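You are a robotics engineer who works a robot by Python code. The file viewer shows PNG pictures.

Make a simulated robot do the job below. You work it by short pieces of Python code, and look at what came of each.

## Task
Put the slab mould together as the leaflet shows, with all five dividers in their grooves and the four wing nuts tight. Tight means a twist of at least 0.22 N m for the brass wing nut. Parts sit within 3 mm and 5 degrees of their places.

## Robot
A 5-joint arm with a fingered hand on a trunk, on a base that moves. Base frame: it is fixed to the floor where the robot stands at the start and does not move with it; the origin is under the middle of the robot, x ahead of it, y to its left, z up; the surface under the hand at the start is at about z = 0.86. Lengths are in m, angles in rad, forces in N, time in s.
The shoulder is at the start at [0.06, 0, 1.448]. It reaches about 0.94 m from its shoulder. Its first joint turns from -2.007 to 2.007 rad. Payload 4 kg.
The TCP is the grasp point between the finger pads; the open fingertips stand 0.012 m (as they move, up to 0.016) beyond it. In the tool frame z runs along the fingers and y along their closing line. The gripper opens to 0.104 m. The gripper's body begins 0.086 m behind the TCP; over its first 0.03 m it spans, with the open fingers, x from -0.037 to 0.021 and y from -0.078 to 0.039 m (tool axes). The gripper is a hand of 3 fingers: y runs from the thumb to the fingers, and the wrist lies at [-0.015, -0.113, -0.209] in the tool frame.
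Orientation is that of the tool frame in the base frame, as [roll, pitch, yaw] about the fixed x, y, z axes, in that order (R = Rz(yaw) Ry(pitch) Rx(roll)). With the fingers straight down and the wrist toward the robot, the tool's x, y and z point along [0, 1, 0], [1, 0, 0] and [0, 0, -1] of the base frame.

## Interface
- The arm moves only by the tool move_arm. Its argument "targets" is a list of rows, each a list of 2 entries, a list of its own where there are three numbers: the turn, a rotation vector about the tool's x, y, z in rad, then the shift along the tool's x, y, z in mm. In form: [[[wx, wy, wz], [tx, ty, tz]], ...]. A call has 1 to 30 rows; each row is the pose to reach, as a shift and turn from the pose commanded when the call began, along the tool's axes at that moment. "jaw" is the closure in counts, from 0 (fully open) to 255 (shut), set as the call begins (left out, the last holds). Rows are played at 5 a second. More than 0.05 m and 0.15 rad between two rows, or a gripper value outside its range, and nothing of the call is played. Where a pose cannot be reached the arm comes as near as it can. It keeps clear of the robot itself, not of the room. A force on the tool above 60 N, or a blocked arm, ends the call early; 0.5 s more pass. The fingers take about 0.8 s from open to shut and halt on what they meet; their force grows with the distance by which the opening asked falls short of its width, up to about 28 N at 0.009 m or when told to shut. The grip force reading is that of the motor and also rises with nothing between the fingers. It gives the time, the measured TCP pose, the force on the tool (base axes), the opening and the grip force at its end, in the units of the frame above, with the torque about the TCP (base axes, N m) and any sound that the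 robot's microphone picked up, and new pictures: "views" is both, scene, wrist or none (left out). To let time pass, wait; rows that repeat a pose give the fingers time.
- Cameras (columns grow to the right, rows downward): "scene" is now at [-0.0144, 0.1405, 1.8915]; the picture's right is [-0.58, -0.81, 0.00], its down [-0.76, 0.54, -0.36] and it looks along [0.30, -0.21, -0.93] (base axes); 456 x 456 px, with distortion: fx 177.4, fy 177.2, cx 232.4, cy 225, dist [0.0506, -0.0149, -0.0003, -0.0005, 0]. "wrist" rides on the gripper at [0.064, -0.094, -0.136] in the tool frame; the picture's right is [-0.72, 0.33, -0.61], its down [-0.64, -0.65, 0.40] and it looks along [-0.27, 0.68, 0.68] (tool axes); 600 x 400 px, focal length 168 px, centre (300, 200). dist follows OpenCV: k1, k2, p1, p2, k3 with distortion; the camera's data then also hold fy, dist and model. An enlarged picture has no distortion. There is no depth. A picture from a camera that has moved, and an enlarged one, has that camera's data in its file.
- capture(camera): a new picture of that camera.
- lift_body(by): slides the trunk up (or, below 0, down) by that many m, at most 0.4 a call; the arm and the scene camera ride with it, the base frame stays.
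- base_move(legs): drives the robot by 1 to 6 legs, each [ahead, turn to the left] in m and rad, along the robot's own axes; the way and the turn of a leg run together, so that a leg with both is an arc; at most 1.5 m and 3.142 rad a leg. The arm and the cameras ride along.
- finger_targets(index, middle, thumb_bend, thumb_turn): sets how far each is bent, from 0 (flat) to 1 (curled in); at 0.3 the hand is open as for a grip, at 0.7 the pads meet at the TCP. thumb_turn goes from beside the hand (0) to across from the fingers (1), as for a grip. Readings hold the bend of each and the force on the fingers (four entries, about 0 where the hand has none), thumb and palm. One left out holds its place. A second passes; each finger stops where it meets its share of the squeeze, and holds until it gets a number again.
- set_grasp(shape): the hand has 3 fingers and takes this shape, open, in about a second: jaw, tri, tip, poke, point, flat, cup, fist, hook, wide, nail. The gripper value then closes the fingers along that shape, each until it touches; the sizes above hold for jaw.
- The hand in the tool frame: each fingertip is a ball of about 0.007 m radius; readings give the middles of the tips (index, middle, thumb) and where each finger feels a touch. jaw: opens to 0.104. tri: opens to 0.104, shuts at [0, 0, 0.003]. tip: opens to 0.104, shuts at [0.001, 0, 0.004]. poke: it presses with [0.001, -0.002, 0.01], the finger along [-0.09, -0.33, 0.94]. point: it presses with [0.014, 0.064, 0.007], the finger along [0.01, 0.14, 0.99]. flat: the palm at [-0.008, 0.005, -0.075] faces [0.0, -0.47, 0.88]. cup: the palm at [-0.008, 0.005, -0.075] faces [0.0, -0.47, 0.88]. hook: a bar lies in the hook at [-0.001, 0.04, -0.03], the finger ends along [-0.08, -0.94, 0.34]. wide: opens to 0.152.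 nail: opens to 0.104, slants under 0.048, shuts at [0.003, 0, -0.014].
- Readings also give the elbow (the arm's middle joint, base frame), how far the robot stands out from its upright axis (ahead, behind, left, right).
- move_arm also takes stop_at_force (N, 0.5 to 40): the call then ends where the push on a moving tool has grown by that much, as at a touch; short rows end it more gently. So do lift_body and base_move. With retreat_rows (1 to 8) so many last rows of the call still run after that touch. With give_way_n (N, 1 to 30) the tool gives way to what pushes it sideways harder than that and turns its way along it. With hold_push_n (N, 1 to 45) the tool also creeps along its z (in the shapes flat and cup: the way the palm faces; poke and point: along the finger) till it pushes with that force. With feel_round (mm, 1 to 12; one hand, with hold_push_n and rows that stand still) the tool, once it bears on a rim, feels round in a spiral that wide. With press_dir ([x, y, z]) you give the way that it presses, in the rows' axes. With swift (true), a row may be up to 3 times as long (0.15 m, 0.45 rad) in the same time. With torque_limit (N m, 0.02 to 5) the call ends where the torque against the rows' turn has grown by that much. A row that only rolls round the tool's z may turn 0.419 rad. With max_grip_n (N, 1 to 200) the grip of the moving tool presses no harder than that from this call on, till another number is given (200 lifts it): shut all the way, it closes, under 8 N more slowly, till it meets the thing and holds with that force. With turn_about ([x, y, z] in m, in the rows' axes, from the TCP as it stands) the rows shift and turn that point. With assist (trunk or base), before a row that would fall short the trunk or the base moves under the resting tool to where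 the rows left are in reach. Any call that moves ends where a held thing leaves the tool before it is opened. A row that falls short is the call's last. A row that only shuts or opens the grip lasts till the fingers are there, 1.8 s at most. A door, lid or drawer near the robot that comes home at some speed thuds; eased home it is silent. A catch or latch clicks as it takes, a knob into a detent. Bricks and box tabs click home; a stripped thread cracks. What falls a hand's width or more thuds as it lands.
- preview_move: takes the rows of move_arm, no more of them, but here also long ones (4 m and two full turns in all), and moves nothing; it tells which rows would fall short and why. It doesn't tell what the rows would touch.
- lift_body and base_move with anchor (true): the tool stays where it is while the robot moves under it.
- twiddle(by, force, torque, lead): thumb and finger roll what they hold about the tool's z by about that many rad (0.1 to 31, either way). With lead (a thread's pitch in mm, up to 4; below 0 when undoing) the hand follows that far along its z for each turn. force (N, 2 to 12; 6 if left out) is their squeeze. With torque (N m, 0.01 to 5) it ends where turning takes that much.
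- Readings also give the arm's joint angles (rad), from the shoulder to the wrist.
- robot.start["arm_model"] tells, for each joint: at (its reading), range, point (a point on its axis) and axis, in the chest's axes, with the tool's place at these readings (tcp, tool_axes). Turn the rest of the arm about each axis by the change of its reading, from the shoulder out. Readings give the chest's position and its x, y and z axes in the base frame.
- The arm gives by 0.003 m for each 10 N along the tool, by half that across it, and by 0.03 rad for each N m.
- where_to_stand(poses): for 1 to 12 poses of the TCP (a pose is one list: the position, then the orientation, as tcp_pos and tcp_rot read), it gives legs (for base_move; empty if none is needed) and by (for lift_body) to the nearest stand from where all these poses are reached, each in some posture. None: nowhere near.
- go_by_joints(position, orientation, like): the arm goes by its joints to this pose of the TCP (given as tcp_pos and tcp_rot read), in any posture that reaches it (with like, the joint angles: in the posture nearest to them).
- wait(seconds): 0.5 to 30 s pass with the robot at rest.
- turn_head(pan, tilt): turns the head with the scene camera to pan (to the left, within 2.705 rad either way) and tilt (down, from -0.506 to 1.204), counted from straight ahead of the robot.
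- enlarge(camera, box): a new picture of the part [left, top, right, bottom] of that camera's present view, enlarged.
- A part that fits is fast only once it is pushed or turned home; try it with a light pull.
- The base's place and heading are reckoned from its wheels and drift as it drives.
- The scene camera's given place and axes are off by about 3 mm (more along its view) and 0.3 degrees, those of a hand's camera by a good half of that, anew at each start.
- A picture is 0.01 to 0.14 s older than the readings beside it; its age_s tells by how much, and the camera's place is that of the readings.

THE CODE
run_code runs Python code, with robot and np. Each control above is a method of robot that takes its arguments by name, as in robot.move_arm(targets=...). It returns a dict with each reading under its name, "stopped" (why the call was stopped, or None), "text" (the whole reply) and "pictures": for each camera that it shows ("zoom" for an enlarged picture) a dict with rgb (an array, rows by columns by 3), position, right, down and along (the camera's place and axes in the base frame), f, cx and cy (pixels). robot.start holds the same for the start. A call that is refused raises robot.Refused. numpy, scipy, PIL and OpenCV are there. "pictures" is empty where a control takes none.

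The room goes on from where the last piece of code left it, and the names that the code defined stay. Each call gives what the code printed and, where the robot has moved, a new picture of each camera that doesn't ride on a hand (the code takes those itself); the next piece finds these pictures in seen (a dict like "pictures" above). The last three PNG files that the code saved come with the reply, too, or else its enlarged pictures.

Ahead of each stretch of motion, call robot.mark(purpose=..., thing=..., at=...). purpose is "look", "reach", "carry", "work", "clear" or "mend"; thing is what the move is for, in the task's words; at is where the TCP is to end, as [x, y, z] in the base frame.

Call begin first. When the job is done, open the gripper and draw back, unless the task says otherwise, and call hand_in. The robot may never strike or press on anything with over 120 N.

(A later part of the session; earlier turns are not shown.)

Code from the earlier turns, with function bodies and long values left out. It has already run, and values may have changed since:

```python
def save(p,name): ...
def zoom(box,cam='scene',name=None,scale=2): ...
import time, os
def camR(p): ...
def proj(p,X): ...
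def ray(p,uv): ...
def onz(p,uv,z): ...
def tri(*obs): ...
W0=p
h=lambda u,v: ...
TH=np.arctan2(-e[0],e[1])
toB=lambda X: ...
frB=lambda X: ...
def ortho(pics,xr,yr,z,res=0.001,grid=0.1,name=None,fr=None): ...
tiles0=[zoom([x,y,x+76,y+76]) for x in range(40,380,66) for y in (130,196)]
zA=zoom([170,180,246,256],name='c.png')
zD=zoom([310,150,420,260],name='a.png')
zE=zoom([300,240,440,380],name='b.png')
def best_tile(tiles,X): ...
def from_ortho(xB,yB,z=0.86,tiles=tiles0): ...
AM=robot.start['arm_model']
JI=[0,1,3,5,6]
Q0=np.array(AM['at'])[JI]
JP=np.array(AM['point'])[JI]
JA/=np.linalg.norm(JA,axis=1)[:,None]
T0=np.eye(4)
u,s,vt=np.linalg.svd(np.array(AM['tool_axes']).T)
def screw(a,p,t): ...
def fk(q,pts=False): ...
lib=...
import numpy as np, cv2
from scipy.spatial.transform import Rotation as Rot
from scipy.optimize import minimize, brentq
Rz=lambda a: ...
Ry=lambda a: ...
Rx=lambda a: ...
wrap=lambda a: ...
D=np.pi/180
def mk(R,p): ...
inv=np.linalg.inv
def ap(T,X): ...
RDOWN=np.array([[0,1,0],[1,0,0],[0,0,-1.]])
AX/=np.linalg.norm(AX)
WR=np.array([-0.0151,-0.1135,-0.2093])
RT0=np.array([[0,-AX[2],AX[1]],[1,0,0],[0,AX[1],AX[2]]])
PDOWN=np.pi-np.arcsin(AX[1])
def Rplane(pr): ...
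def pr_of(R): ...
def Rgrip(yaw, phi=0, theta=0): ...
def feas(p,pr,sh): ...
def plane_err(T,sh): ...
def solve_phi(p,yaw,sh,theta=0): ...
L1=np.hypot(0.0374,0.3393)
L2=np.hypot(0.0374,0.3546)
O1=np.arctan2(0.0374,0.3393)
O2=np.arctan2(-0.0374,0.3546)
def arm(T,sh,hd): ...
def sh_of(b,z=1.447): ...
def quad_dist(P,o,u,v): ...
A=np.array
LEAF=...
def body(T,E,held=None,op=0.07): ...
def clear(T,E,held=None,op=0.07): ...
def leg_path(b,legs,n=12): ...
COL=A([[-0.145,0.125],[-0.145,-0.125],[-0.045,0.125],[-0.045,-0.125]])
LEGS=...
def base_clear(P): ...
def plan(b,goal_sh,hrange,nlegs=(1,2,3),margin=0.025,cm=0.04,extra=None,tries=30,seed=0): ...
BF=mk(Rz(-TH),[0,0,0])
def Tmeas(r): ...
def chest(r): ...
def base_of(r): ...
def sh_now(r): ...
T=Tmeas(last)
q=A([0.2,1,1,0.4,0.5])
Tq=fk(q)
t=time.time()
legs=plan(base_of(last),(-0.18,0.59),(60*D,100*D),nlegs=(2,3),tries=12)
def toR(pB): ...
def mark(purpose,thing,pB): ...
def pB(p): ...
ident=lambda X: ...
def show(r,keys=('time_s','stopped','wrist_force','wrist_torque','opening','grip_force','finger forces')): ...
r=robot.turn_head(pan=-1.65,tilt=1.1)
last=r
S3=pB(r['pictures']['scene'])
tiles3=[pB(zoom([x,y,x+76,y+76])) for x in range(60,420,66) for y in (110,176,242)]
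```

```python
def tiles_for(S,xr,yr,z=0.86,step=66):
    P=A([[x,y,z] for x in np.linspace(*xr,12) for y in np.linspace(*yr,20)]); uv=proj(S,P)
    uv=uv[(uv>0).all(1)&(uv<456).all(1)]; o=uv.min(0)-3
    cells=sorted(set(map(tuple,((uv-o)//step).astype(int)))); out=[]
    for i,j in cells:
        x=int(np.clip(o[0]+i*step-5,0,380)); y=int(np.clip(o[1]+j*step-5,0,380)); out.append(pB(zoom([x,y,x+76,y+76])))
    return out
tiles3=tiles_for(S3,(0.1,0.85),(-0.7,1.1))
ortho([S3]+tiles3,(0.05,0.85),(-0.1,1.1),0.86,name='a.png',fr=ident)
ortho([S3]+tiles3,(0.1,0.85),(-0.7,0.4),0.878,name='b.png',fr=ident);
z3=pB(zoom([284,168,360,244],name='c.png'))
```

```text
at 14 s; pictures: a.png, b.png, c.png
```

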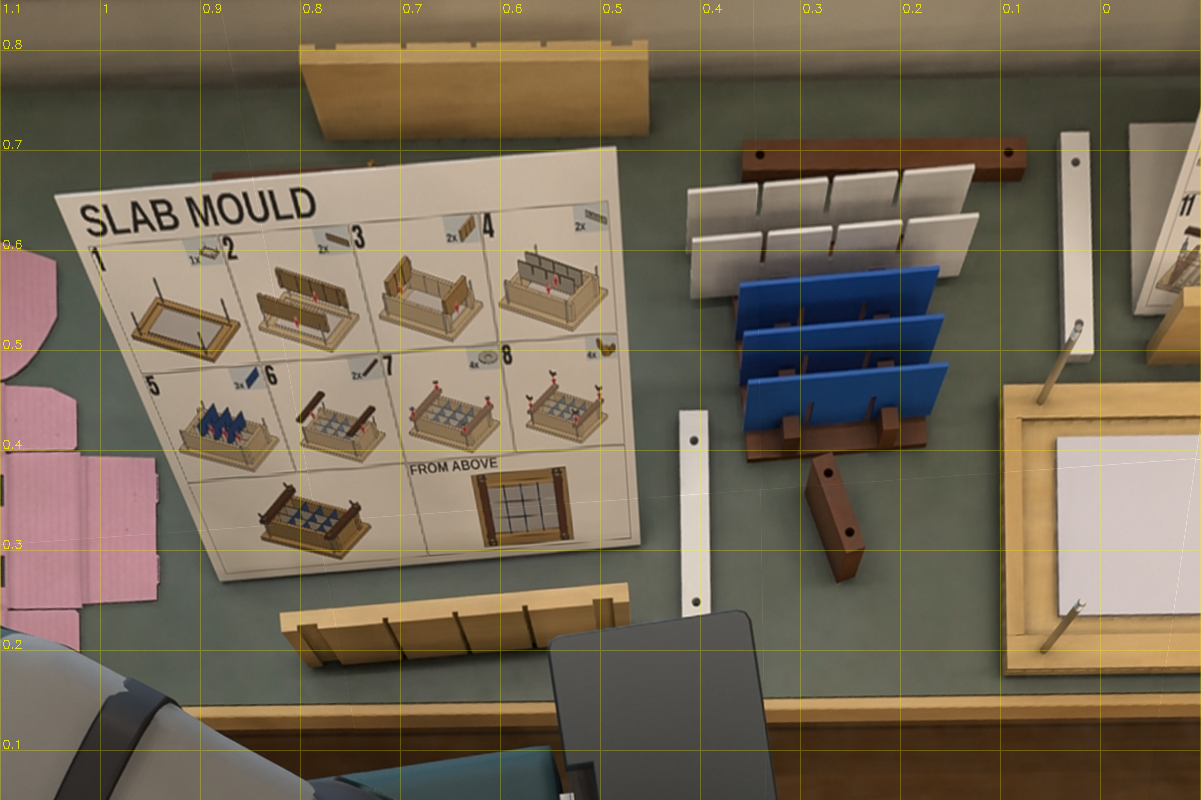

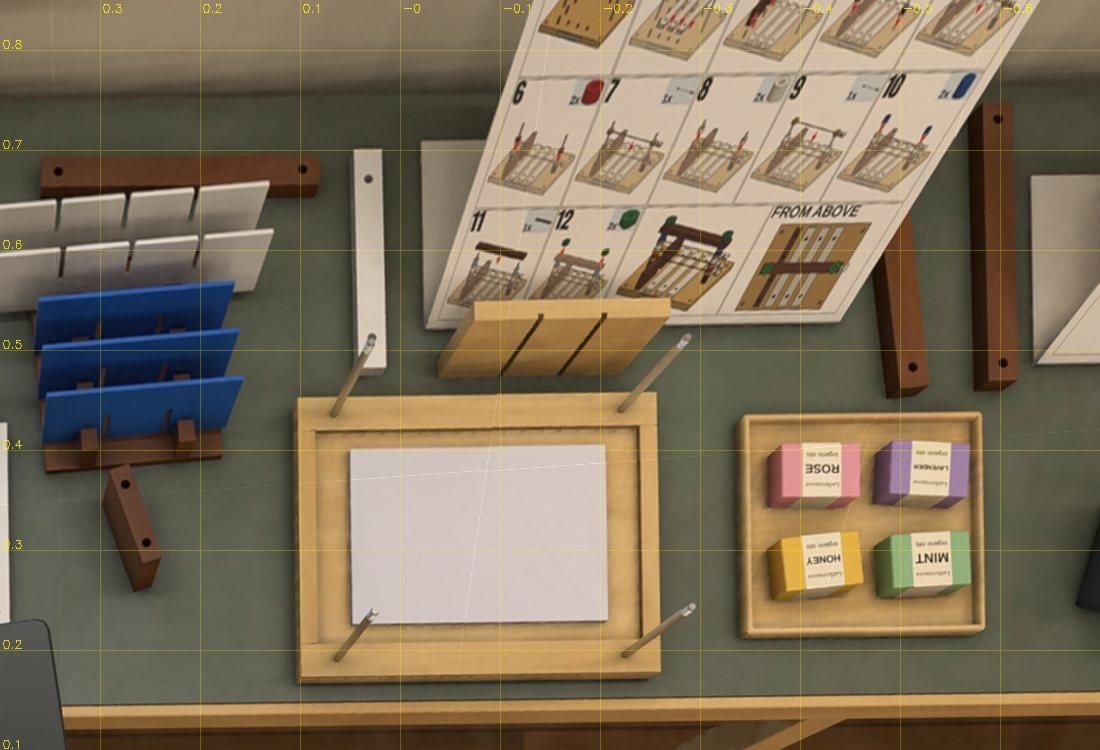

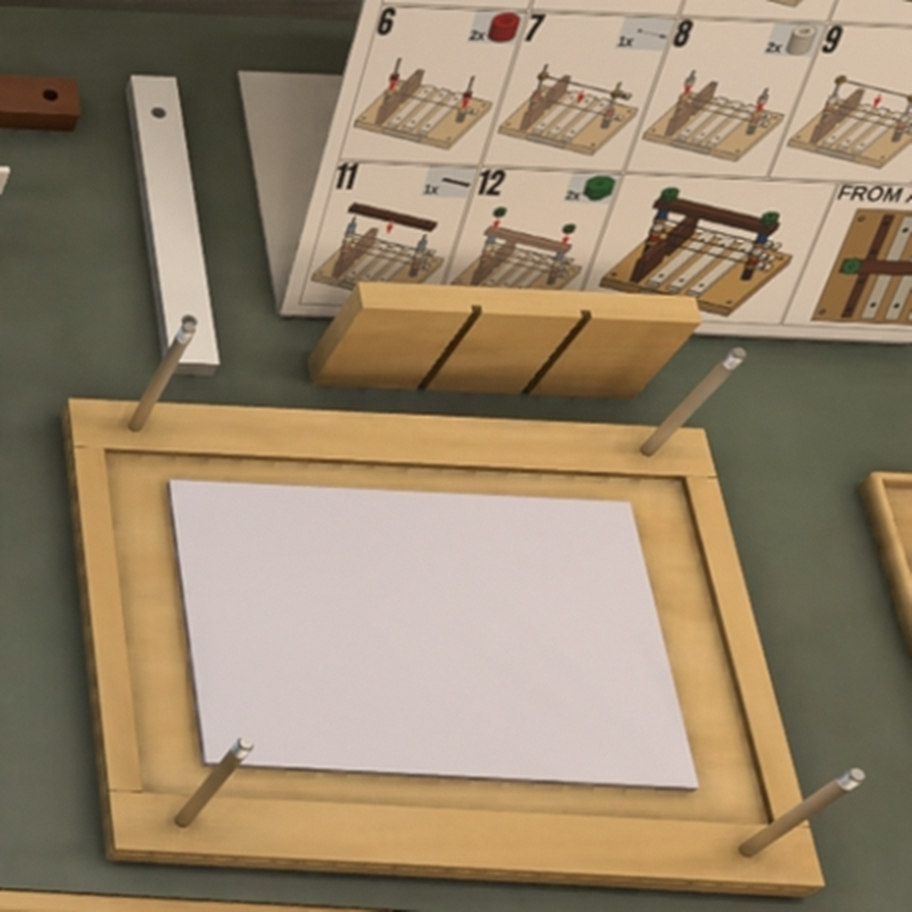

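```python
lib2 = r'''
from scipy.ndimage import map_coordinates, gaussian_filter
from scipy.optimize import least_squares
from PIL import Image
def prep(p):
    if 'g' not in p: p['g']=[gaussian_filter(np.log(p['rgb'][...,c].astype(np.float32)+25),0.7) for c in range(3)]
    return p['g']
def find_edges(p,segs,R,step=14,thr=0.012):
    G=prep(p); H,W=G[0].shape; out=[]
    for k,(a,b) in enumerate(segs):
        if min((a-p['position'])@p['along'],(b-p['position'])@p['along'])<0.01: continue
        ua,ub=proj(p,a),proj(p,b); L=np.linalg.norm(ub-ua)
        if L<5: continue
        t=(ub-ua)/L; n=A([-t[1],t[0]]); m=int(min(60,max(1,L//step)))
        for f in (np.arange(m)+0.5)/m:
            c=proj(p,a+(b-a)*f)
            if not(3<c[0]<W-3 and 3<c[1]<H-3): continue
            hl=min(5,L/m/2*0.8); s=np.arange(-R-1.5,R+1.6,0.5); l=np.linspace(-hl,hl,9)
            X=c[None,None]+s[:,None,None]*n+l[None,:,None]*t-0.5
            pr=A([map_coordinates(g,[X[...,1],X[...,0]],order=1,mode='nearest').mean(1) for g in G])
            gr=np.sqrt(((pr[:,2:]-pr[:,:-2])**2).mean(0)); ss=s[1:-1]
            pk=[i for i in range(1,len(gr)-1) if gr[i]>=gr[i-1] and gr[i]>gr[i+1] and gr[i]>thr]
            if not pk: continue
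            i=max(pk,key=lambda i:np.sqrt(gr[i])*np.exp(-0.5*(ss[i]/R)**2))
            d=ss[i]+0.25*(gr[i-1]-gr[i+1])/(gr[i-1]-2*gr[i]+gr[i+1]-1e-9)
            out.append((k,f,c+d*n,n))
    return out
def fit(pics,model,x0,sig,Rs=(10,6,3,2),verbose=True,cam=None,thr=0.012):
    # model(x,p)->array (n,2,3) of segments; cam(x,p)->picture with changed pose
    x0=A(x0,float); x=x0.copy(); sig=A(sig,float); cam=cam or (lambda x,p:p)
    for R in Rs:
        obs=[]
        for p in pics:
            prep(p); o=find_edges(cam(x,p),model(x,p),R,thr=thr)
            if o: obs.append((p,A([e[0] for e in o]),A([e[1] for e in o]),A([e[2] for e in o]),A([e[3] for e in o])))
        def rr(z):
            xx=x0+z*sig; r=[]
            for p,k,f,c,n in obs:
                S=model(xx,p); X=S[k,0]+(S[k,1]-S[k,0])*f[:,None]; r.append(((proj(cam(xx,p),X)-c)*n).sum(1))
            return np.concatenate(r)
        z=(x-x0)/sig; cs=max(0.7,R/4)
        for it in range(5):
            w=1/np.sqrt(1+(rr(z)/cs)**2)**(1 if it<2 else 2) if (it or R<5) else 1
            s=least_squares(lambda z:np.r_[rr(z)*w,z],z,max_nfev=15); z=s.x
        x=x0+z*sig
    r=rr(z); sd=np.sqrt(np.diag(np.linalg.inv(s.jac.T@s.jac)))*sig
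    if verbose: print('fit',x.round(4),'sd',sd.round(4),'n',len(r),'inl',int((abs(r)<1).sum()),'med %.2f'%np.median(abs(r)))
    return x
def overlay(p,sets,name=None,scale=2,alpha=0.65):
    im=cv2.resize(p['rgb'],None,fx=scale,fy=scale,interpolation=cv2.INTER_CUBIC); o=im.copy()
    for segs,col in zip(sets,[(255,0,0),(0,255,0),(0,255,255),(255,0,255),(255,255,0)]):
        for a,b in segs:
            if min((a-p['position'])@p['along'],(b-p['position'])@p['along'])<0.01: continue
            u=np.clip(((proj(p,a)*scale-0.5)*16),-1e6,1e6).astype(int); v=np.clip(((proj(p,b)*scale-0.5)*16),-1e6,1e6).astype(int)
            cv2.line(o,tuple(map(int,u)),tuple(map(int,v)),col,1,cv2.LINE_AA,4)
    im=cv2.addWeighted(im,1-alpha,o,alpha,0)
    if name: Image.fromarray(im).save(name)
    return im
def prism(poly,z0,z1,c,bottom=True,skip=()):
    # CCW polygon extruded; edges of faces that look at camera position c (part frame)
    poly=A(poly,float); n=len(poly); S=[]; vis=[]
    for i in range(n):
        a,b=poly[i],poly[(i+1)%n]; nr=A([b[1]-a[1],a[0]-b[0]]); vis.append(nr@(c[:2]-a)>0)
    for i in range(n):
        a,b=poly[i],poly[(i+1)%n]
        S.append([[*a,z1],[*b,z1]])
        if vis[i] and bottom: S.append([[*a,z0],[*b,z0]])
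        if vis[i] or vis[i-1]: S.append([[*a,z0],[*a,z1]])
    return A(S)
def rect(x0,x1,y0,y1,z): return A([[[x0,y0,z],[x1,y0,z]],[[x1,y0,z],[x1,y1,z]],[[x1,y1,z],[x0,y1,z]],[[x0,y1,z],[x0,y0,z]]],float)
def circle(c,r,n=12):
    a=np.linspace(0,2*np.pi,n+1); P=A(c)+np.c_[r*np.cos(a),r*np.sin(a),0*a]; return np.stack([P[:-1],P[1:]],1)
def rod(c,r,z0,z1,cam):
    d=A(cam[:2])-c[:2]; L=np.linalg.norm(d); d/=L; n=A([-d[1],d[0]]); k=r/L
    return A([[[*(c[:2]+r*(s*n*np.sqrt(1-k*k)+d*k)),z0],[*(c[:2]+r*(s*n*np.sqrt(1-k*k)+d*k)),z1]] for s in(1,-1)])
def P4(x): return mk(Rz(x[3]),x[:3])
def P6(x): return mk(Rot.from_euler('xyz',[x[4],x[5],x[3]]).as_matrix(),x[:3])
def wall_segs(L,t,H,grooves,front=True):
    # part frame: origin top centre, x across (thickness), y along; camera on the -x side; front: grooves on the -x face
    S=[]; sx=-1 if front else 1; ys=[-L/2]
    for y,w,d in sorted(grooves): ys+=[y-w/2,y+w/2]; S.append([[sx*(t/2-d),y-w/2,0],[sx*(t/2-d),y+w/2,0]])
    ys.append(L/2)
    S.append([[-sx*t/2,-L/2,0],[-sx*t/2,L/2,0]])
    for a,b in zip(ys[0::2],ys[1::2]):
        S.append([[sx*t/2,a,0],[sx*t/2,b,0]])
        if front: S.append([[-t/2,a,-H],[-t/2,b,-H]])
    if not front: S.append([[-t/2,-L/2,-H],[-t/2,L/2,-H]])
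    for y in (ys if front else [-L/2,L/2]): S.append([[-t/2,y,0],[-t/2,y,-H]])
    for y in (-L/2,L/2): S.append([[-t/2,y,0],[t/2,y,0]])
    if not front:
        for y,w,d in grooves:
            for e in (-1,1): S.append([[t/2,y+e*w/2,0],[t/2-d,y+e*w/2,0]])
    return A(S,float)
def side_gr(pitch=0.0647,gw=0.005,yw=0.1365,ww=0.019,d=0.005): return [(-yw,ww,d),(-pitch,gw,d),(0,gw,d),(pitch,gw,d),(yw,ww,d)]
'''
open('lib2.py','w').write(lib2); exec(lib2)
def zoomB(S,X,half=38,cam='scene'):
    u=proj(S,X); x=int(np.clip(u[0]-half,0,456-2*half)); y=int(np.clip(u[1]-half,0,456-2*half)); return pB(zoom([x,y,x+2*half,y+2*half]))
zs=zoomB(S3,[0.22,0.63,0.9])
def mside(x,p): return ap(P4(x),wall_segs(x[4],x[5],x[2]-0.86,side_gr(x[6],x[7],x[8],x[9])))
x=fit([zs],mside,[0.208,0.631,0.932,0.085,0.324,0.018,0.0647,0.005,0.1365,0.019],[.01,.01,.005,.03,.005,.002,.002,.001,.003,.002])
overlay(zs,[mside(x,zs)],'a.png'); xA=x
```

```text
fit [0.2063 0.6312 0.9342 0.0881 0.3235 0.0182 0.0649 0.0046 0.1374 0.0189] sd [0.0004 0.0003 0.0008 0.0018 0.0012 0.0004 0.0005 0.0006 0.0004 0.0007] n 81 inl 79 med 0.07
at 14 s; pictures: a.png
```

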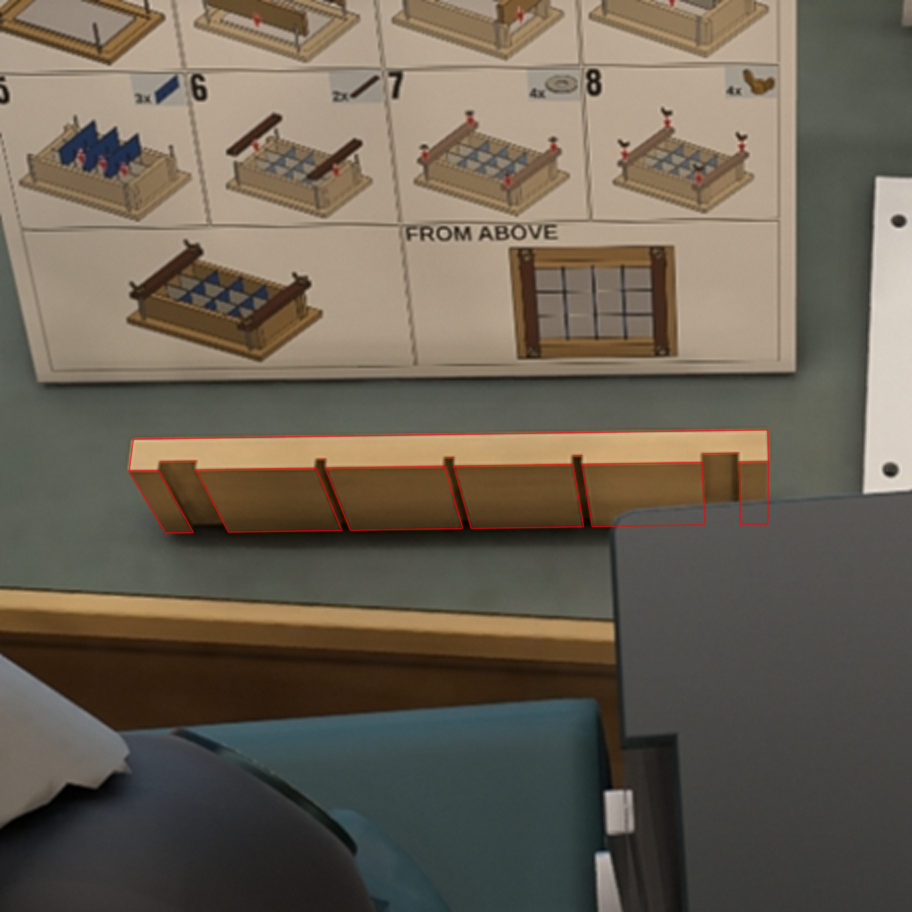

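```python
lib3 = r'''
class ST: pass
def Tb(b): return mk(Rz(b[2]),[b[0],b[1],0])
def SH(): return sh_of(st.base,last['chest position'][2])
def cmdT(): return feas(st.p,st.pr,SH())
def dense(wps,cyl):
    sh=SH(); out=[]; cur=np.r_[st.p,st.pr]
    for p,pr in wps:
        nx=np.r_[p,cur[3:] if pr is None else pr]; f=np.linspace(0,1,200)[:,None]; seg=cur+(nx-cur)*f
        a,b=cur[:2]-sh[:2],nx[:2]-sh[:2]
        if cyl:
            a0=wrap(np.arctan2(a[1],a[0])-st.base[2]); a1=wrap(np.arctan2(b[1],b[0])-st.base[2]); an=st.base[2]+a0+(a1-a0)*f[:,0]; r=np.linalg.norm(a)+(np.linalg.norm(b)-np.linalg.norm(a))*f[:,0]
            seg[:,0]=sh[0]+r*np.cos(an); seg[:,1]=sh[1]+r*np.sin(an)
        out.append(seg); cur=nx
    return np.vstack(out)
def states(wps,v=0.04,w=0.12,blend=0.03,cyl=False,ease=True,nmin=1):
    X=dense(wps,cyl); sh=SH(); an=np.unwrap(np.arctan2(X[:,1]-sh[1],X[:,0]-sh[0])); d=np.diff(X,axis=0)
    ds=np.maximum(np.linalg.norm(d[:,:3],axis=1)/v,(np.abs(np.diff(an))+np.linalg.norm(d[:,3:],axis=1))/w); s=np.r_[0,np.cumsum(ds+1e-9)]
    g=np.linspace(0,s[-1],600); Y=np.c_[[np.interp(g,s,X[:,k]) for k in range(5)]].T
    if len(wps)>1 and blend>0:
        k=int(min(250,blend/v/s[-1]*600))
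        if k>0:
            Z=np.vstack([2*Y[0]-Y[k:0:-1],Y,2*Y[-1]-Y[-2:-k-2:-1]]); Y=np.c_[[np.convolve(Z[:,j],np.ones(2*k+1)/(2*k+1),'valid') for j in range(5)]].T
    n=max(nmin,int(np.ceil(s[-1]+(1.6 if ease and s[-1]>1 else 0)-1e-3)))
    sp=np.ones(n)
    if ease and n>2:
        for i,c in enumerate((0.4,0.8)): sp[i]=min(sp[i],c); sp[-1-i]=min(sp[-1-i],c)
    u=np.cumsum(sp)/sp.sum()
    return np.c_[[np.interp(u*s[-1],g,Y[:,k]) for k in range(5)]].T
def rows_of(X):
    sh=SH(); Ti=inv(cmdT()); rows=[]
    for x in X:
        d=Ti@feas(x[:3],x[3:],sh); rows.append([Rot.from_matrix(d[:3,:3]).as_rotvec().round(5).tolist(),(d[:3,3]*1000).round(2).tolist()])
    return rows
def check(X,held=None,op=0.07):
    sh=SH(); o={}; Q=[]; Lm=0
    for x in X:
        T=feas(x[:3],x[3:],sh); q,E,L=arm(T,sh,st.base[2]); Lm=max(Lm,L)
        if q is not None: Q.append(q)
        for k,c in clear(T,E,held,op).items(): o[k]=round(min(o.get(k,9),float(c)),3)
    Q=A(Q); print('rows',len(X),'Lmax %.3f'%Lm,'qmin',Q.min(0).round(2) if len(Q) else None,'qmax',Q.max(0).round(2) if len(Q) else None,{k:v for k,v in o.items() if v<0.1}); return min(o.values())
def resync(r):
    T=Tmeas(r); st.p=T[:3,3].copy(); st.pr=pr_of(T[:3,:3])[0]
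def go(wps,v=0.04,w=0.12,blend=0.03,cyl=False,ease=True,nmin=1,hold=0,dry=False,held=None,op=0.07,minclear=0.004,quiet=False,**kw):
    global last
    X=states(wps,v,w,blend,cyl,ease,nmin); X=np.vstack([X]+[X[-1:]]*hold)
    if not quiet or dry:
        c=check(X,held,op)
        if not dry and c<minclear: raise Exception('too close')
    if dry: print(robot.preview_move(targets=rows_of(X[np.unique(np.linspace(0,len(X)-1,min(30,len(X))).astype(int))]))['text']); return
    for i in range(0,len(X),30):
        Y=X[i:i+30]; rows=rows_of(Y)
        pv=robot.preview_move(targets=rows)
        if 'would fall short' in pv and not str(pv['would fall short']).lower().startswith(('no','none')): print(pv['text']); raise Exception('would fall short')
        r=robot.move_arm(targets=rows,**kw); last=r; LOG.append(r['text'])
        if r['stopped']: resync(r); break
        st.p=Y[-1,:3].copy(); st.pr=Y[-1,3:].copy()
    if not quiet: show(r); lag(r)
    return r
def lag(r):
    T=Tmeas(r); C=cmdT(); print('  meas-cmd mm',((T[:3,3]-C[:3,3])*1000).round(1),'deg',(Rot.from_matrix(T[:3,:3]@C[:3,:3].T).as_rotvec()/D).round(2),'q',A(r['joint angles'])[JI])
def drive(legs,**kw):
    global last
    r=robot.base_move(legs=A(legs).round(4).tolist(),**kw); last=r; LOG.append(r['text']); nb=base_of(r)
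    st.p=ap(Tb(nb)@inv(Tb(st.base)),st.p); st.base=nb; show(r); return r
def shiftBF(M):
    # M maps the old belief of the bench frame to the new one
    global BF
    BF=M@BF; st.p=ap(M,st.p); B=M@Tb(st.base); st.base=A([B[0,3],B[1,3],np.arctan2(B[1,0],B[0,0])])
def grip_pr(p,yaw,theta=0,sh=None):
    sh=SH() if sh is None else sh
    f=solve_phi(A(p,float),yaw,sh,theta); return pr_of(Rgrip(yaw,f,theta))[0],f
def wpic(): return pB(robot.capture(camera='wrist')['pictures']['wrist'])
def wzoom(W,X,hw=75):
    u=proj(W,X); hh=int(hw*2/3); x=int(np.clip(u[0]-hw,0,600-2*hw)); y=int(np.clip(u[1]-hh,0,400-2*hh)); return pB(zoom([x,y,x+2*hw,y+2*hh],cam='wrist'))
'''
open('lib3.py','w').write(lib3); exec(lib3)
LOG=[]; st=ST(); st.base=base_of(last); st.p=Tmeas(last)[:3,3]; st.pr=A([PDOWN,0])
pA=A([xA[0],xA[1],0.975]); prA,f=grip_pr(pA,xA[3]); print(prA,f/D)
go([(pA+[-0.01,0.05,0.015],prA),(pA,prA)],cyl=True,dry=True)
```

```text
[2.4959 0.0024] 0.08131133561954246
rows 12 Lmax 0.386 qmin [ 0.64  1.14  2.19 -1.22  0.  ] qmax [ 1.63  1.19  2.54 -0.88  0.  ] {'mould leaflet': 0.086}
every row is in reach
fingertips at the last pose, as now bent (base frame): [[0.624, 0.304, 0.971], [0.614, 0.29, 0.97], [0.526, 0.369, 0.972]]
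at 14 s; pictures: scene
```

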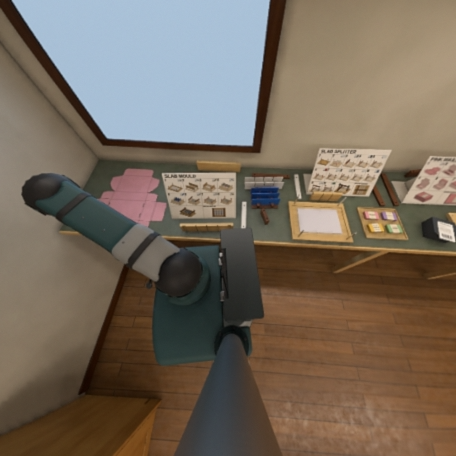

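```python
mark('reach','first long side wall',[xA[0],xA[1],0.916])
pA=A([xA[0],xA[1],0.968])
r=go([(pA+[-0.01,0.05,0.02],prA),(pA,prA)],cyl=True,jaw=135,views='wrist')
print(r['fingertips'],r['bend'])
W=pB(r['pictures']['wrist'])
def mside4(x,p): return ap(P4(x),wall_segs(0.324,0.018,0.074,side_gr(0.065,0.0046,0.1375,0.019)))
overlay(W,[mside4(xA,W)],'a.png')
wz=wzoom(W,xA[:3],hw=120); overlay(wz,[mside4(xA,W)],'b.png');
```

```text
rows 12 Lmax 0.391 qmin [ 0.64  1.14  2.17 -1.22  0.  ] qmax [ 1.63  1.22  2.54 -0.88  0.  ] {'mould leaflet': 0.082}
tcp [0.2055 0.6328 0.9675] rpy [0.29 0.38 5.15] base [-0.1776  0.5211] 98.55 chest z 1.4475 {'time_s': 16.8, 'stopped': None, 'wrist_force': [0.1, -0.2, -0.1], 'wrist_torque': [0.02, 0.01, -0.02], 'opening': 0.0486, 'grip_force': 0.0, 'finger forces': [0.1, 0.1, 0.0, 0.1, 0.1, 0.0]}
   joints allow a turn about the tool's z of : [0.0, 0.0]
  meas-cmd mm [-0.8  1.7 -0.5] deg [0.17 0.39 0.11] q [ 1.627  1.218  2.166 -0.88   0.009]
[[0.0063, 0.0315, 0.0047], [-0.0109, 0.0321, 0.0046], [-0.0005, -0.0323, 0.0027]] [0.51, 0.51, 0.52, 1.0]
at 17 s; pictures: scene, a.png, b.png
```

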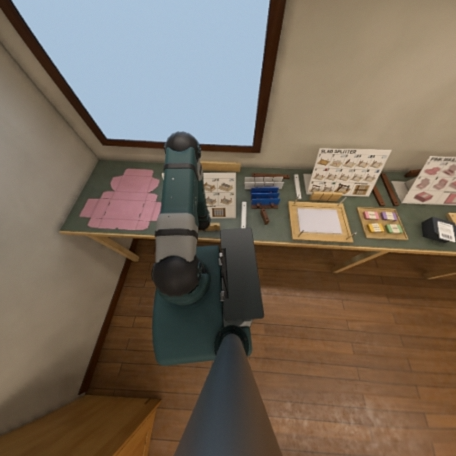

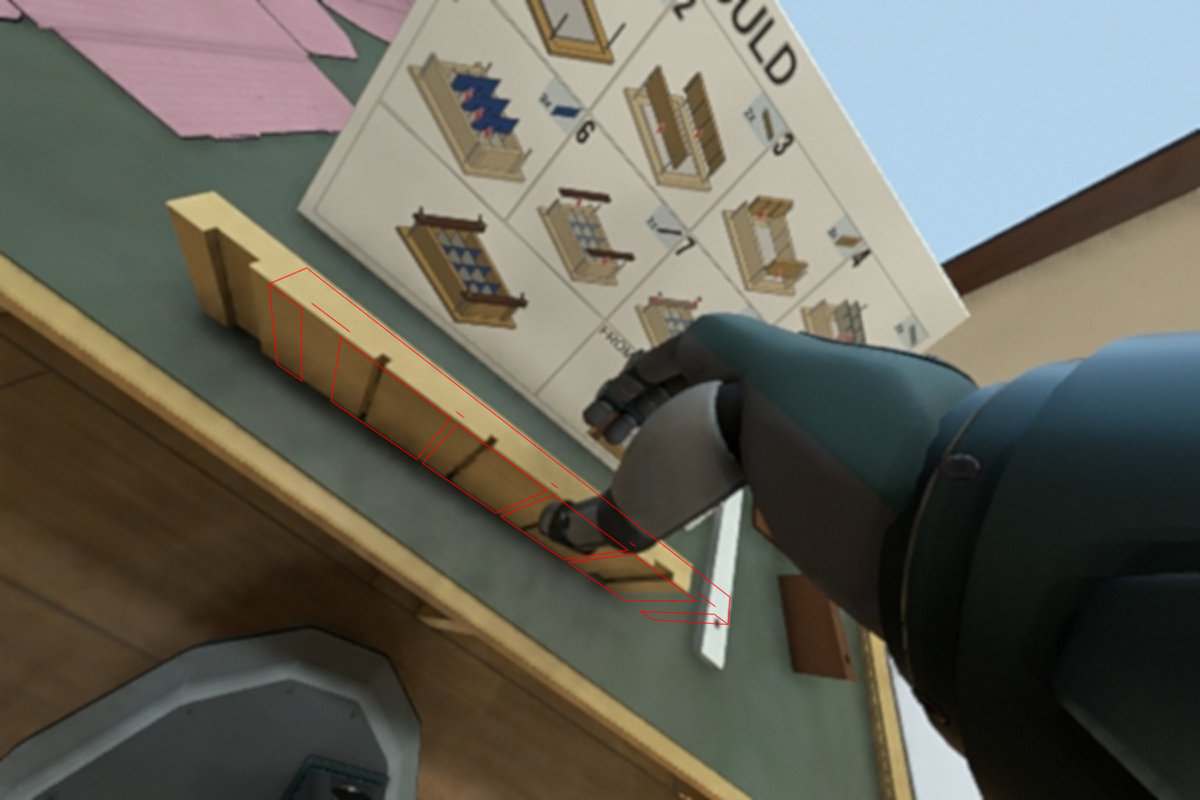

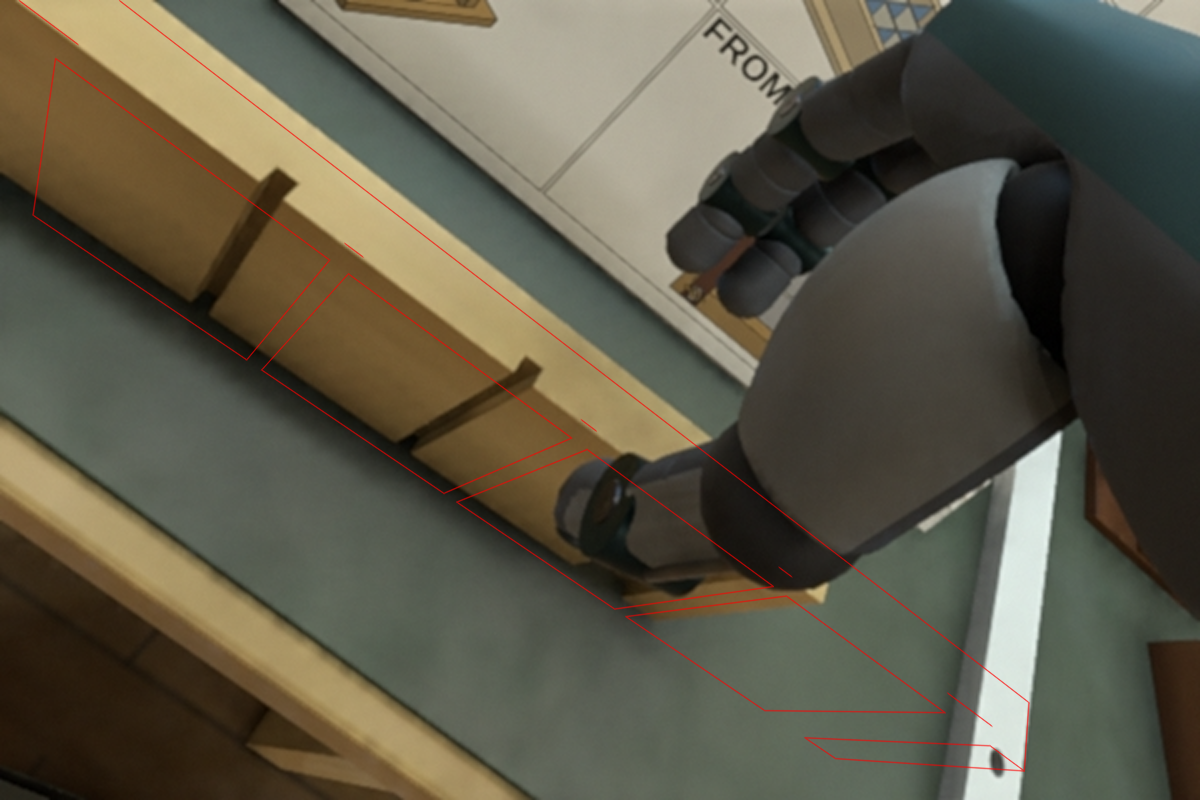

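```python
for q in (W,wz): print({k:v for k,v in q.items() if k not in('rgb','g')})
r2=robot.capture(camera='wrist'); print(r2['text']); W2=pB(r2['pictures']['wrist']); print({k:v for k,v in W2.items() if k not in('rgb','g')})
overlay(W2,[mside4(xA,W)],'a.png')
wz2=wzoom(W2,xA[:3],hw=120); overlay(wz2,[mside4(xA,W)],'b.png');
S=pB(robot.capture(camera='scene')['pictures']['scene']); zs2=zoomB(S,[0.22,0.63,0.9]); overlay(zs2,[mside4(xA,W)],'c.png');
```

```text
{'position': array([0.1065, 0.6865, 1.1029]), 'right': array([ 0.3922, -0.6909,  0.6074]), 'down': array([-0.5977, -0.6932, -0.4027]), 'along': array([ 0.6992, -0.2051, -0.6848]), 'f': 168.2, 'cx': 300.0, 'cy': 200.0, 'age_s': 0.093}
{'position': array([0.1076, 0.6866, 1.1049]), 'right': array([ 0.3912, -0.6914,  0.6074]), 'down': array([-0.5975, -0.6928, -0.4038]), 'along': array([ 0.7   , -0.2049, -0.6842]), 'f': 420.6, 'cx': 355.0, 'cy': 102.5, 'age_s': 0.094}
taken
{'position': array([0.1076, 0.6866, 1.1049]), 'right': array([ 0.3912, -0.6914,  0.6074]), 'down': array([-0.5975, -0.6928, -0.4038]), 'along': array([ 0.7   , -0.2049, -0.6842]), 'f': 168.2, 'cx': 300.0, 'cy': 200.0, 'age_s': 0.094}
at 17 s; pictures: a.png, b.png, c.png
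```

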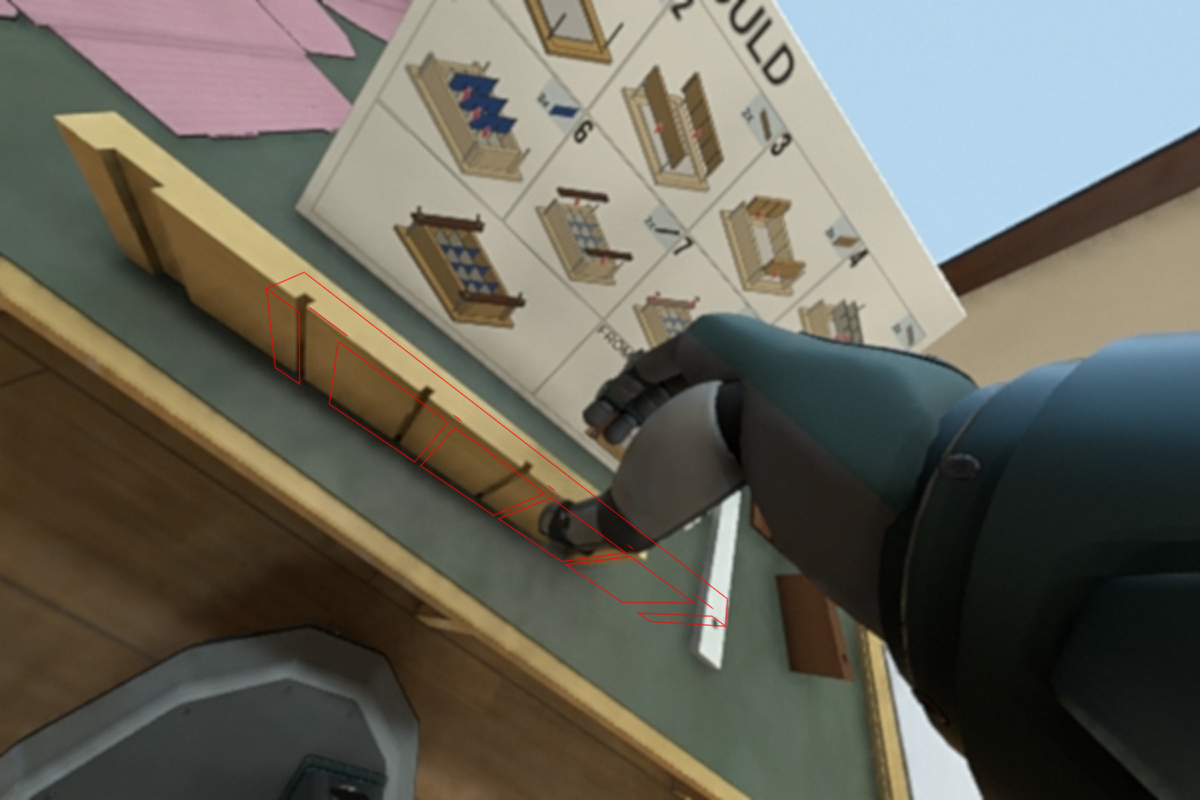

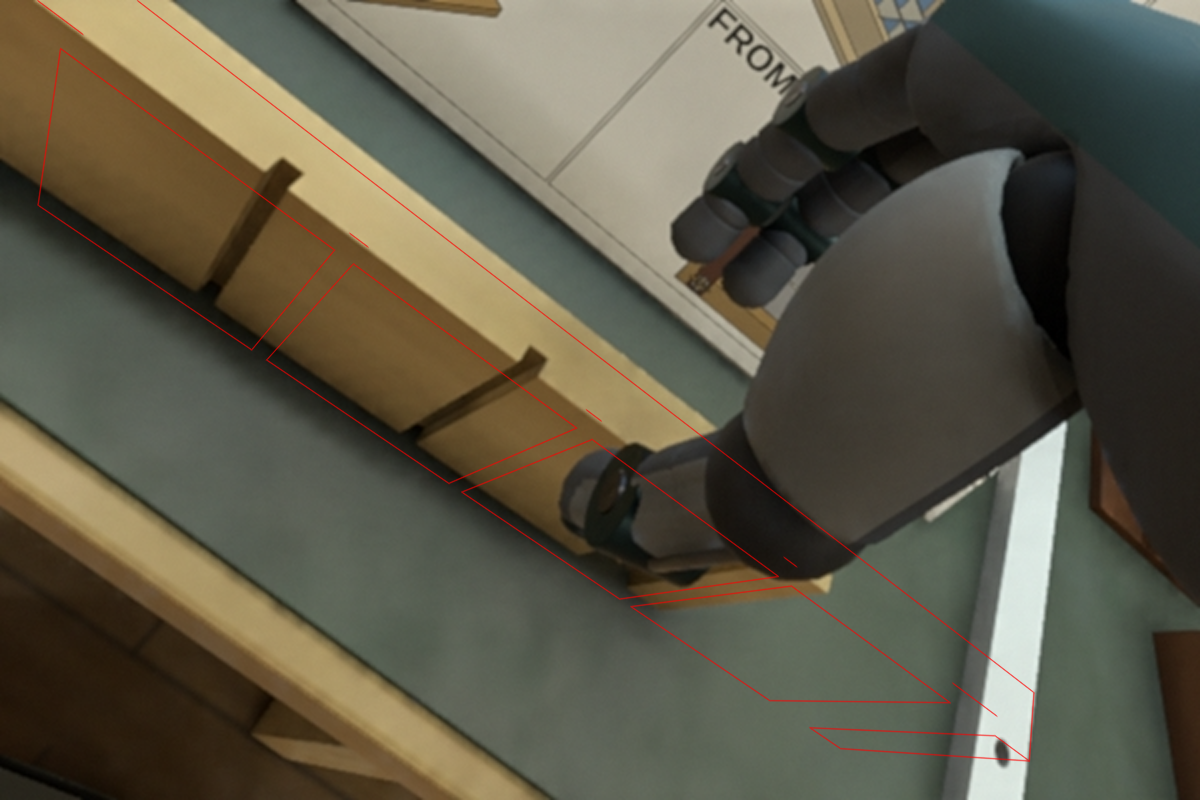

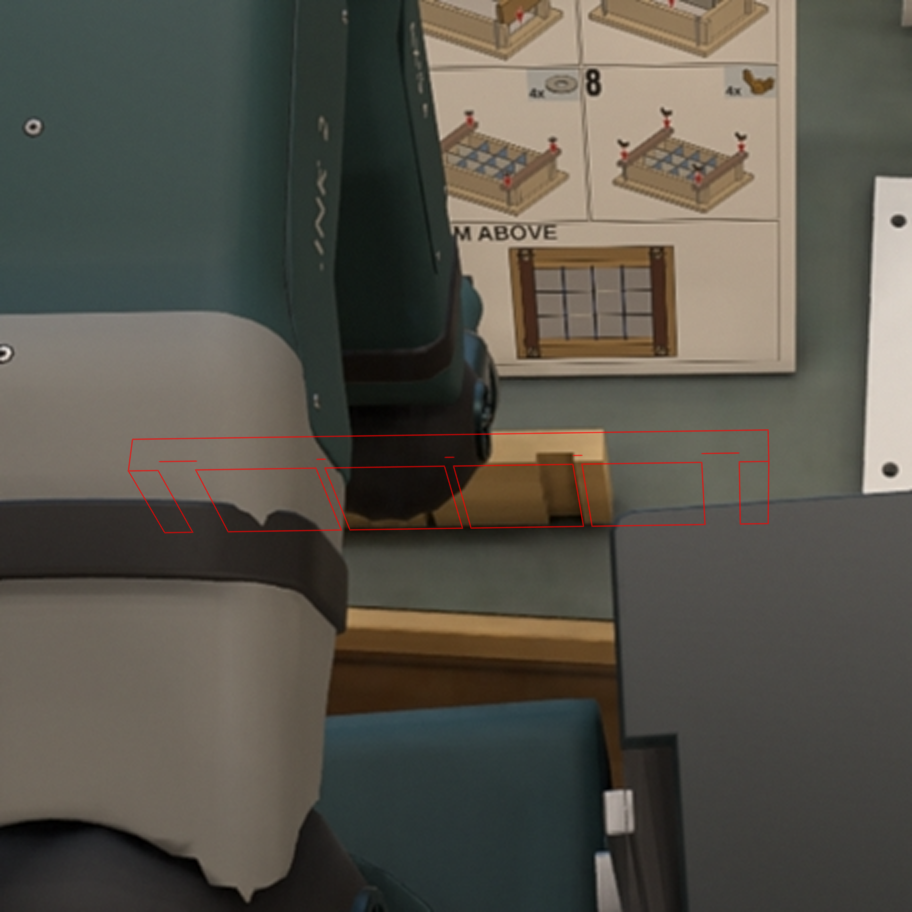

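```python
x0=xA[:4]+[-0.0073,0.083,0,0]
wz3=wzoom(W2,x0[:3]+[0,0.07,-0.02],hw=120)
x=fit([W2,wz2,wz3],mside4,x0,[.01,.01,.005,.03])
overlay(W2,[mside4(x,W)],'a.png'); overlay(wz2,[mside4(x,W)],'b.png'); overlay(wz3,[mside4(x,W)],'c.png'); xA2=x
print(fit([zs2],mside4,x,[.01,.01,.0005,.001],Rs=(5,3,2)))
```

```text
fit [0.202  0.7155 0.9369 0.0858] sd [0.0001 0.0001 0.0002 0.0004] n 365 inl 335 med 0.12
fit [0.1995 0.7144 0.9369 0.0858] sd [0.0004 0.0004 0.0005 0.001 ] n 33 inl 27 med 0.30
[0.1995 0.7144 0.9369 0.0858]
at 17 s; pictures: a.png, b.png, c.png
```

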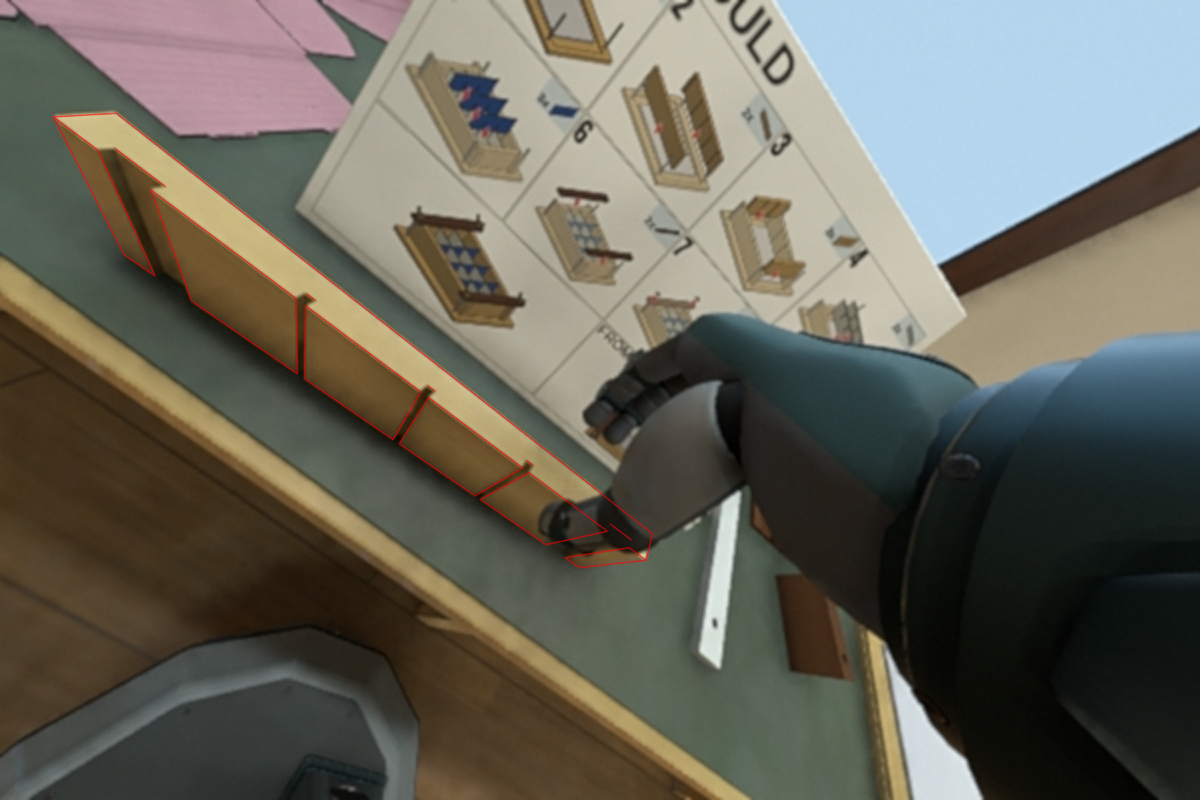

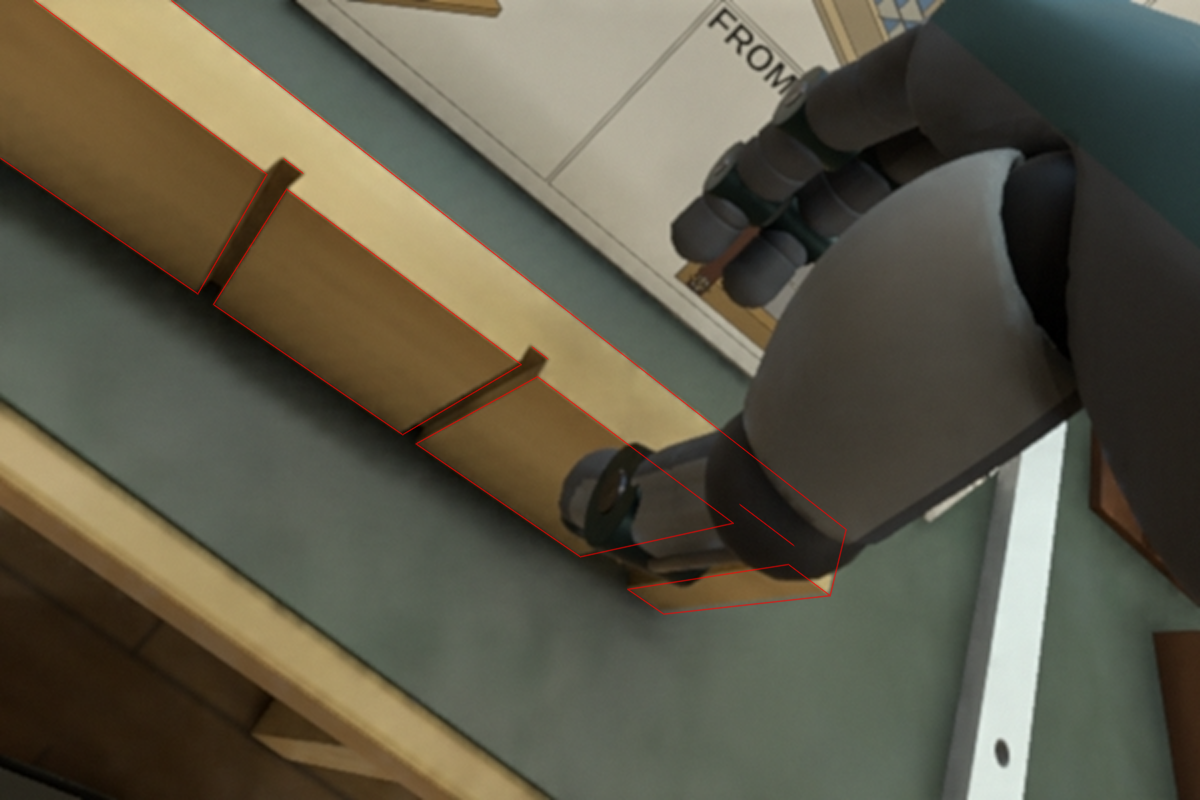

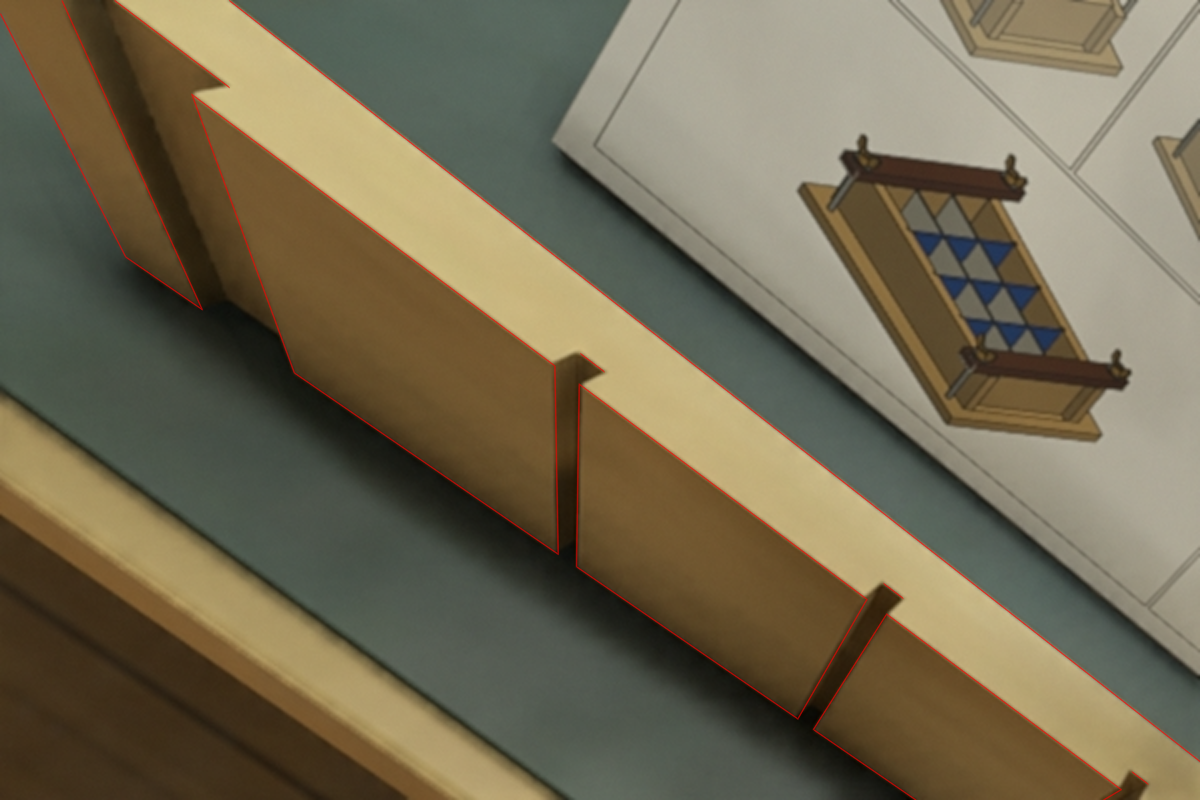

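```python
def camT(p): return mk(camR(p),p['position'])
TC0=inv(Tmeas(r))@camT(W); print(TC0, inv(Tmeas(robot.start))@camT(pB(W0)))
pG=A([0.2025,0.7150,0.917]); prA,f=grip_pr(pG,0.086); print(f/D)
mark('reach','first long side wall',pG)
r=go([(pG+[0.001,-0.012,0.025],prA),(pG,prA)],v=0.03)
W=wpic(); wz=wzoom(W,pG+[0,0,-0.01],hw=120)
x=fit([W,wz],mside4,xA2,[.01,.01,.005,.03])
overlay(W,[mside4(x,W)],'a.png'); 
tips=ap(camT(W)@inv(TC0),A(r['fingertips']))
def ball(p,c,r=0.007):
    d=c-p['position']; d/=np.linalg.norm(d); u=np.cross(d,[0,0,1.]); u/=np.linalg.norm(u); v=np.cross(d,u); a=np.linspace(0,2*np.pi,25); P=c+r*(np.outer(np.cos(a),u)+np.outer(np.sin(a),v)); return np.stack([P[:-1],P[1:]],1)
overlay(wz,[mside4(x,W),np.vstack([ball(wz,t) for t in tips])],'b.png')
print('wall in tool',inv(camT(W)@inv(TC0))@P4(x))
```

```text
[[-0.7203 -0.6388 -0.2705  0.063 ]
 [ 0.3245 -0.6549  0.6825 -0.0946]
 [-0.6131  0.4038  0.679  -0.1345]
 [ 0.      0.      0.      1.    ]] [[-0.7184 -0.642  -0.2679  0.0634]
 [ 0.3274 -0.6519  0.684  -0.0965]
 [-0.6138  0.4037  0.6785 -0.1338]
 [ 0.      0.      0.      1.    ]]
8.369805724219987
rows 6 Lmax 0.437 qmin [ 1.44  1.23  2.01 -0.9   0.03] qmax [ 1.61  1.38  2.16 -0.89  0.24] {'mould leaflet': 0.055}
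tcp [0.2016 0.7137 0.9163] rpy [8.65 0.2  4.72] base [-0.1774  0.5212] 98.55 chest z 1.4475 {'time_s': 18.7, 'stopped': None, 'wrist_force': [-0.3, -0.7, 0.0], 'wrist_torque': [0.01, 0.02, -0.01], 'opening': 0.0486, 'grip_force': 0.0, 'finger forces': [0.0, 0.1, 0.0, 0.0, 0.0, 0.0]}
   joints allow a turn about the tool's z of : [0.0, 0.0]
  meas-cmd mm [-0.9 -1.3 -0.7] deg [ 0.26  0.23 -0.21] q [ 1.442  1.386  2.005 -0.906  0.248]
fit [0.2024 0.7146 0.9354 0.0848] sd [0.0001 0.0001 0.0002 0.0006] n 251 inl 228 med 0.35
wall in tool [[ 0.0014  0.9886  0.1509  0.0022]
 [ 1.     -0.0009 -0.0034  0.001 ]
 [-0.0032  0.1509 -0.9885 -0.0187]
 [ 0.      0.      0.      1.    ]]
at 19 s; pictures: scene, a.png, b.png
```

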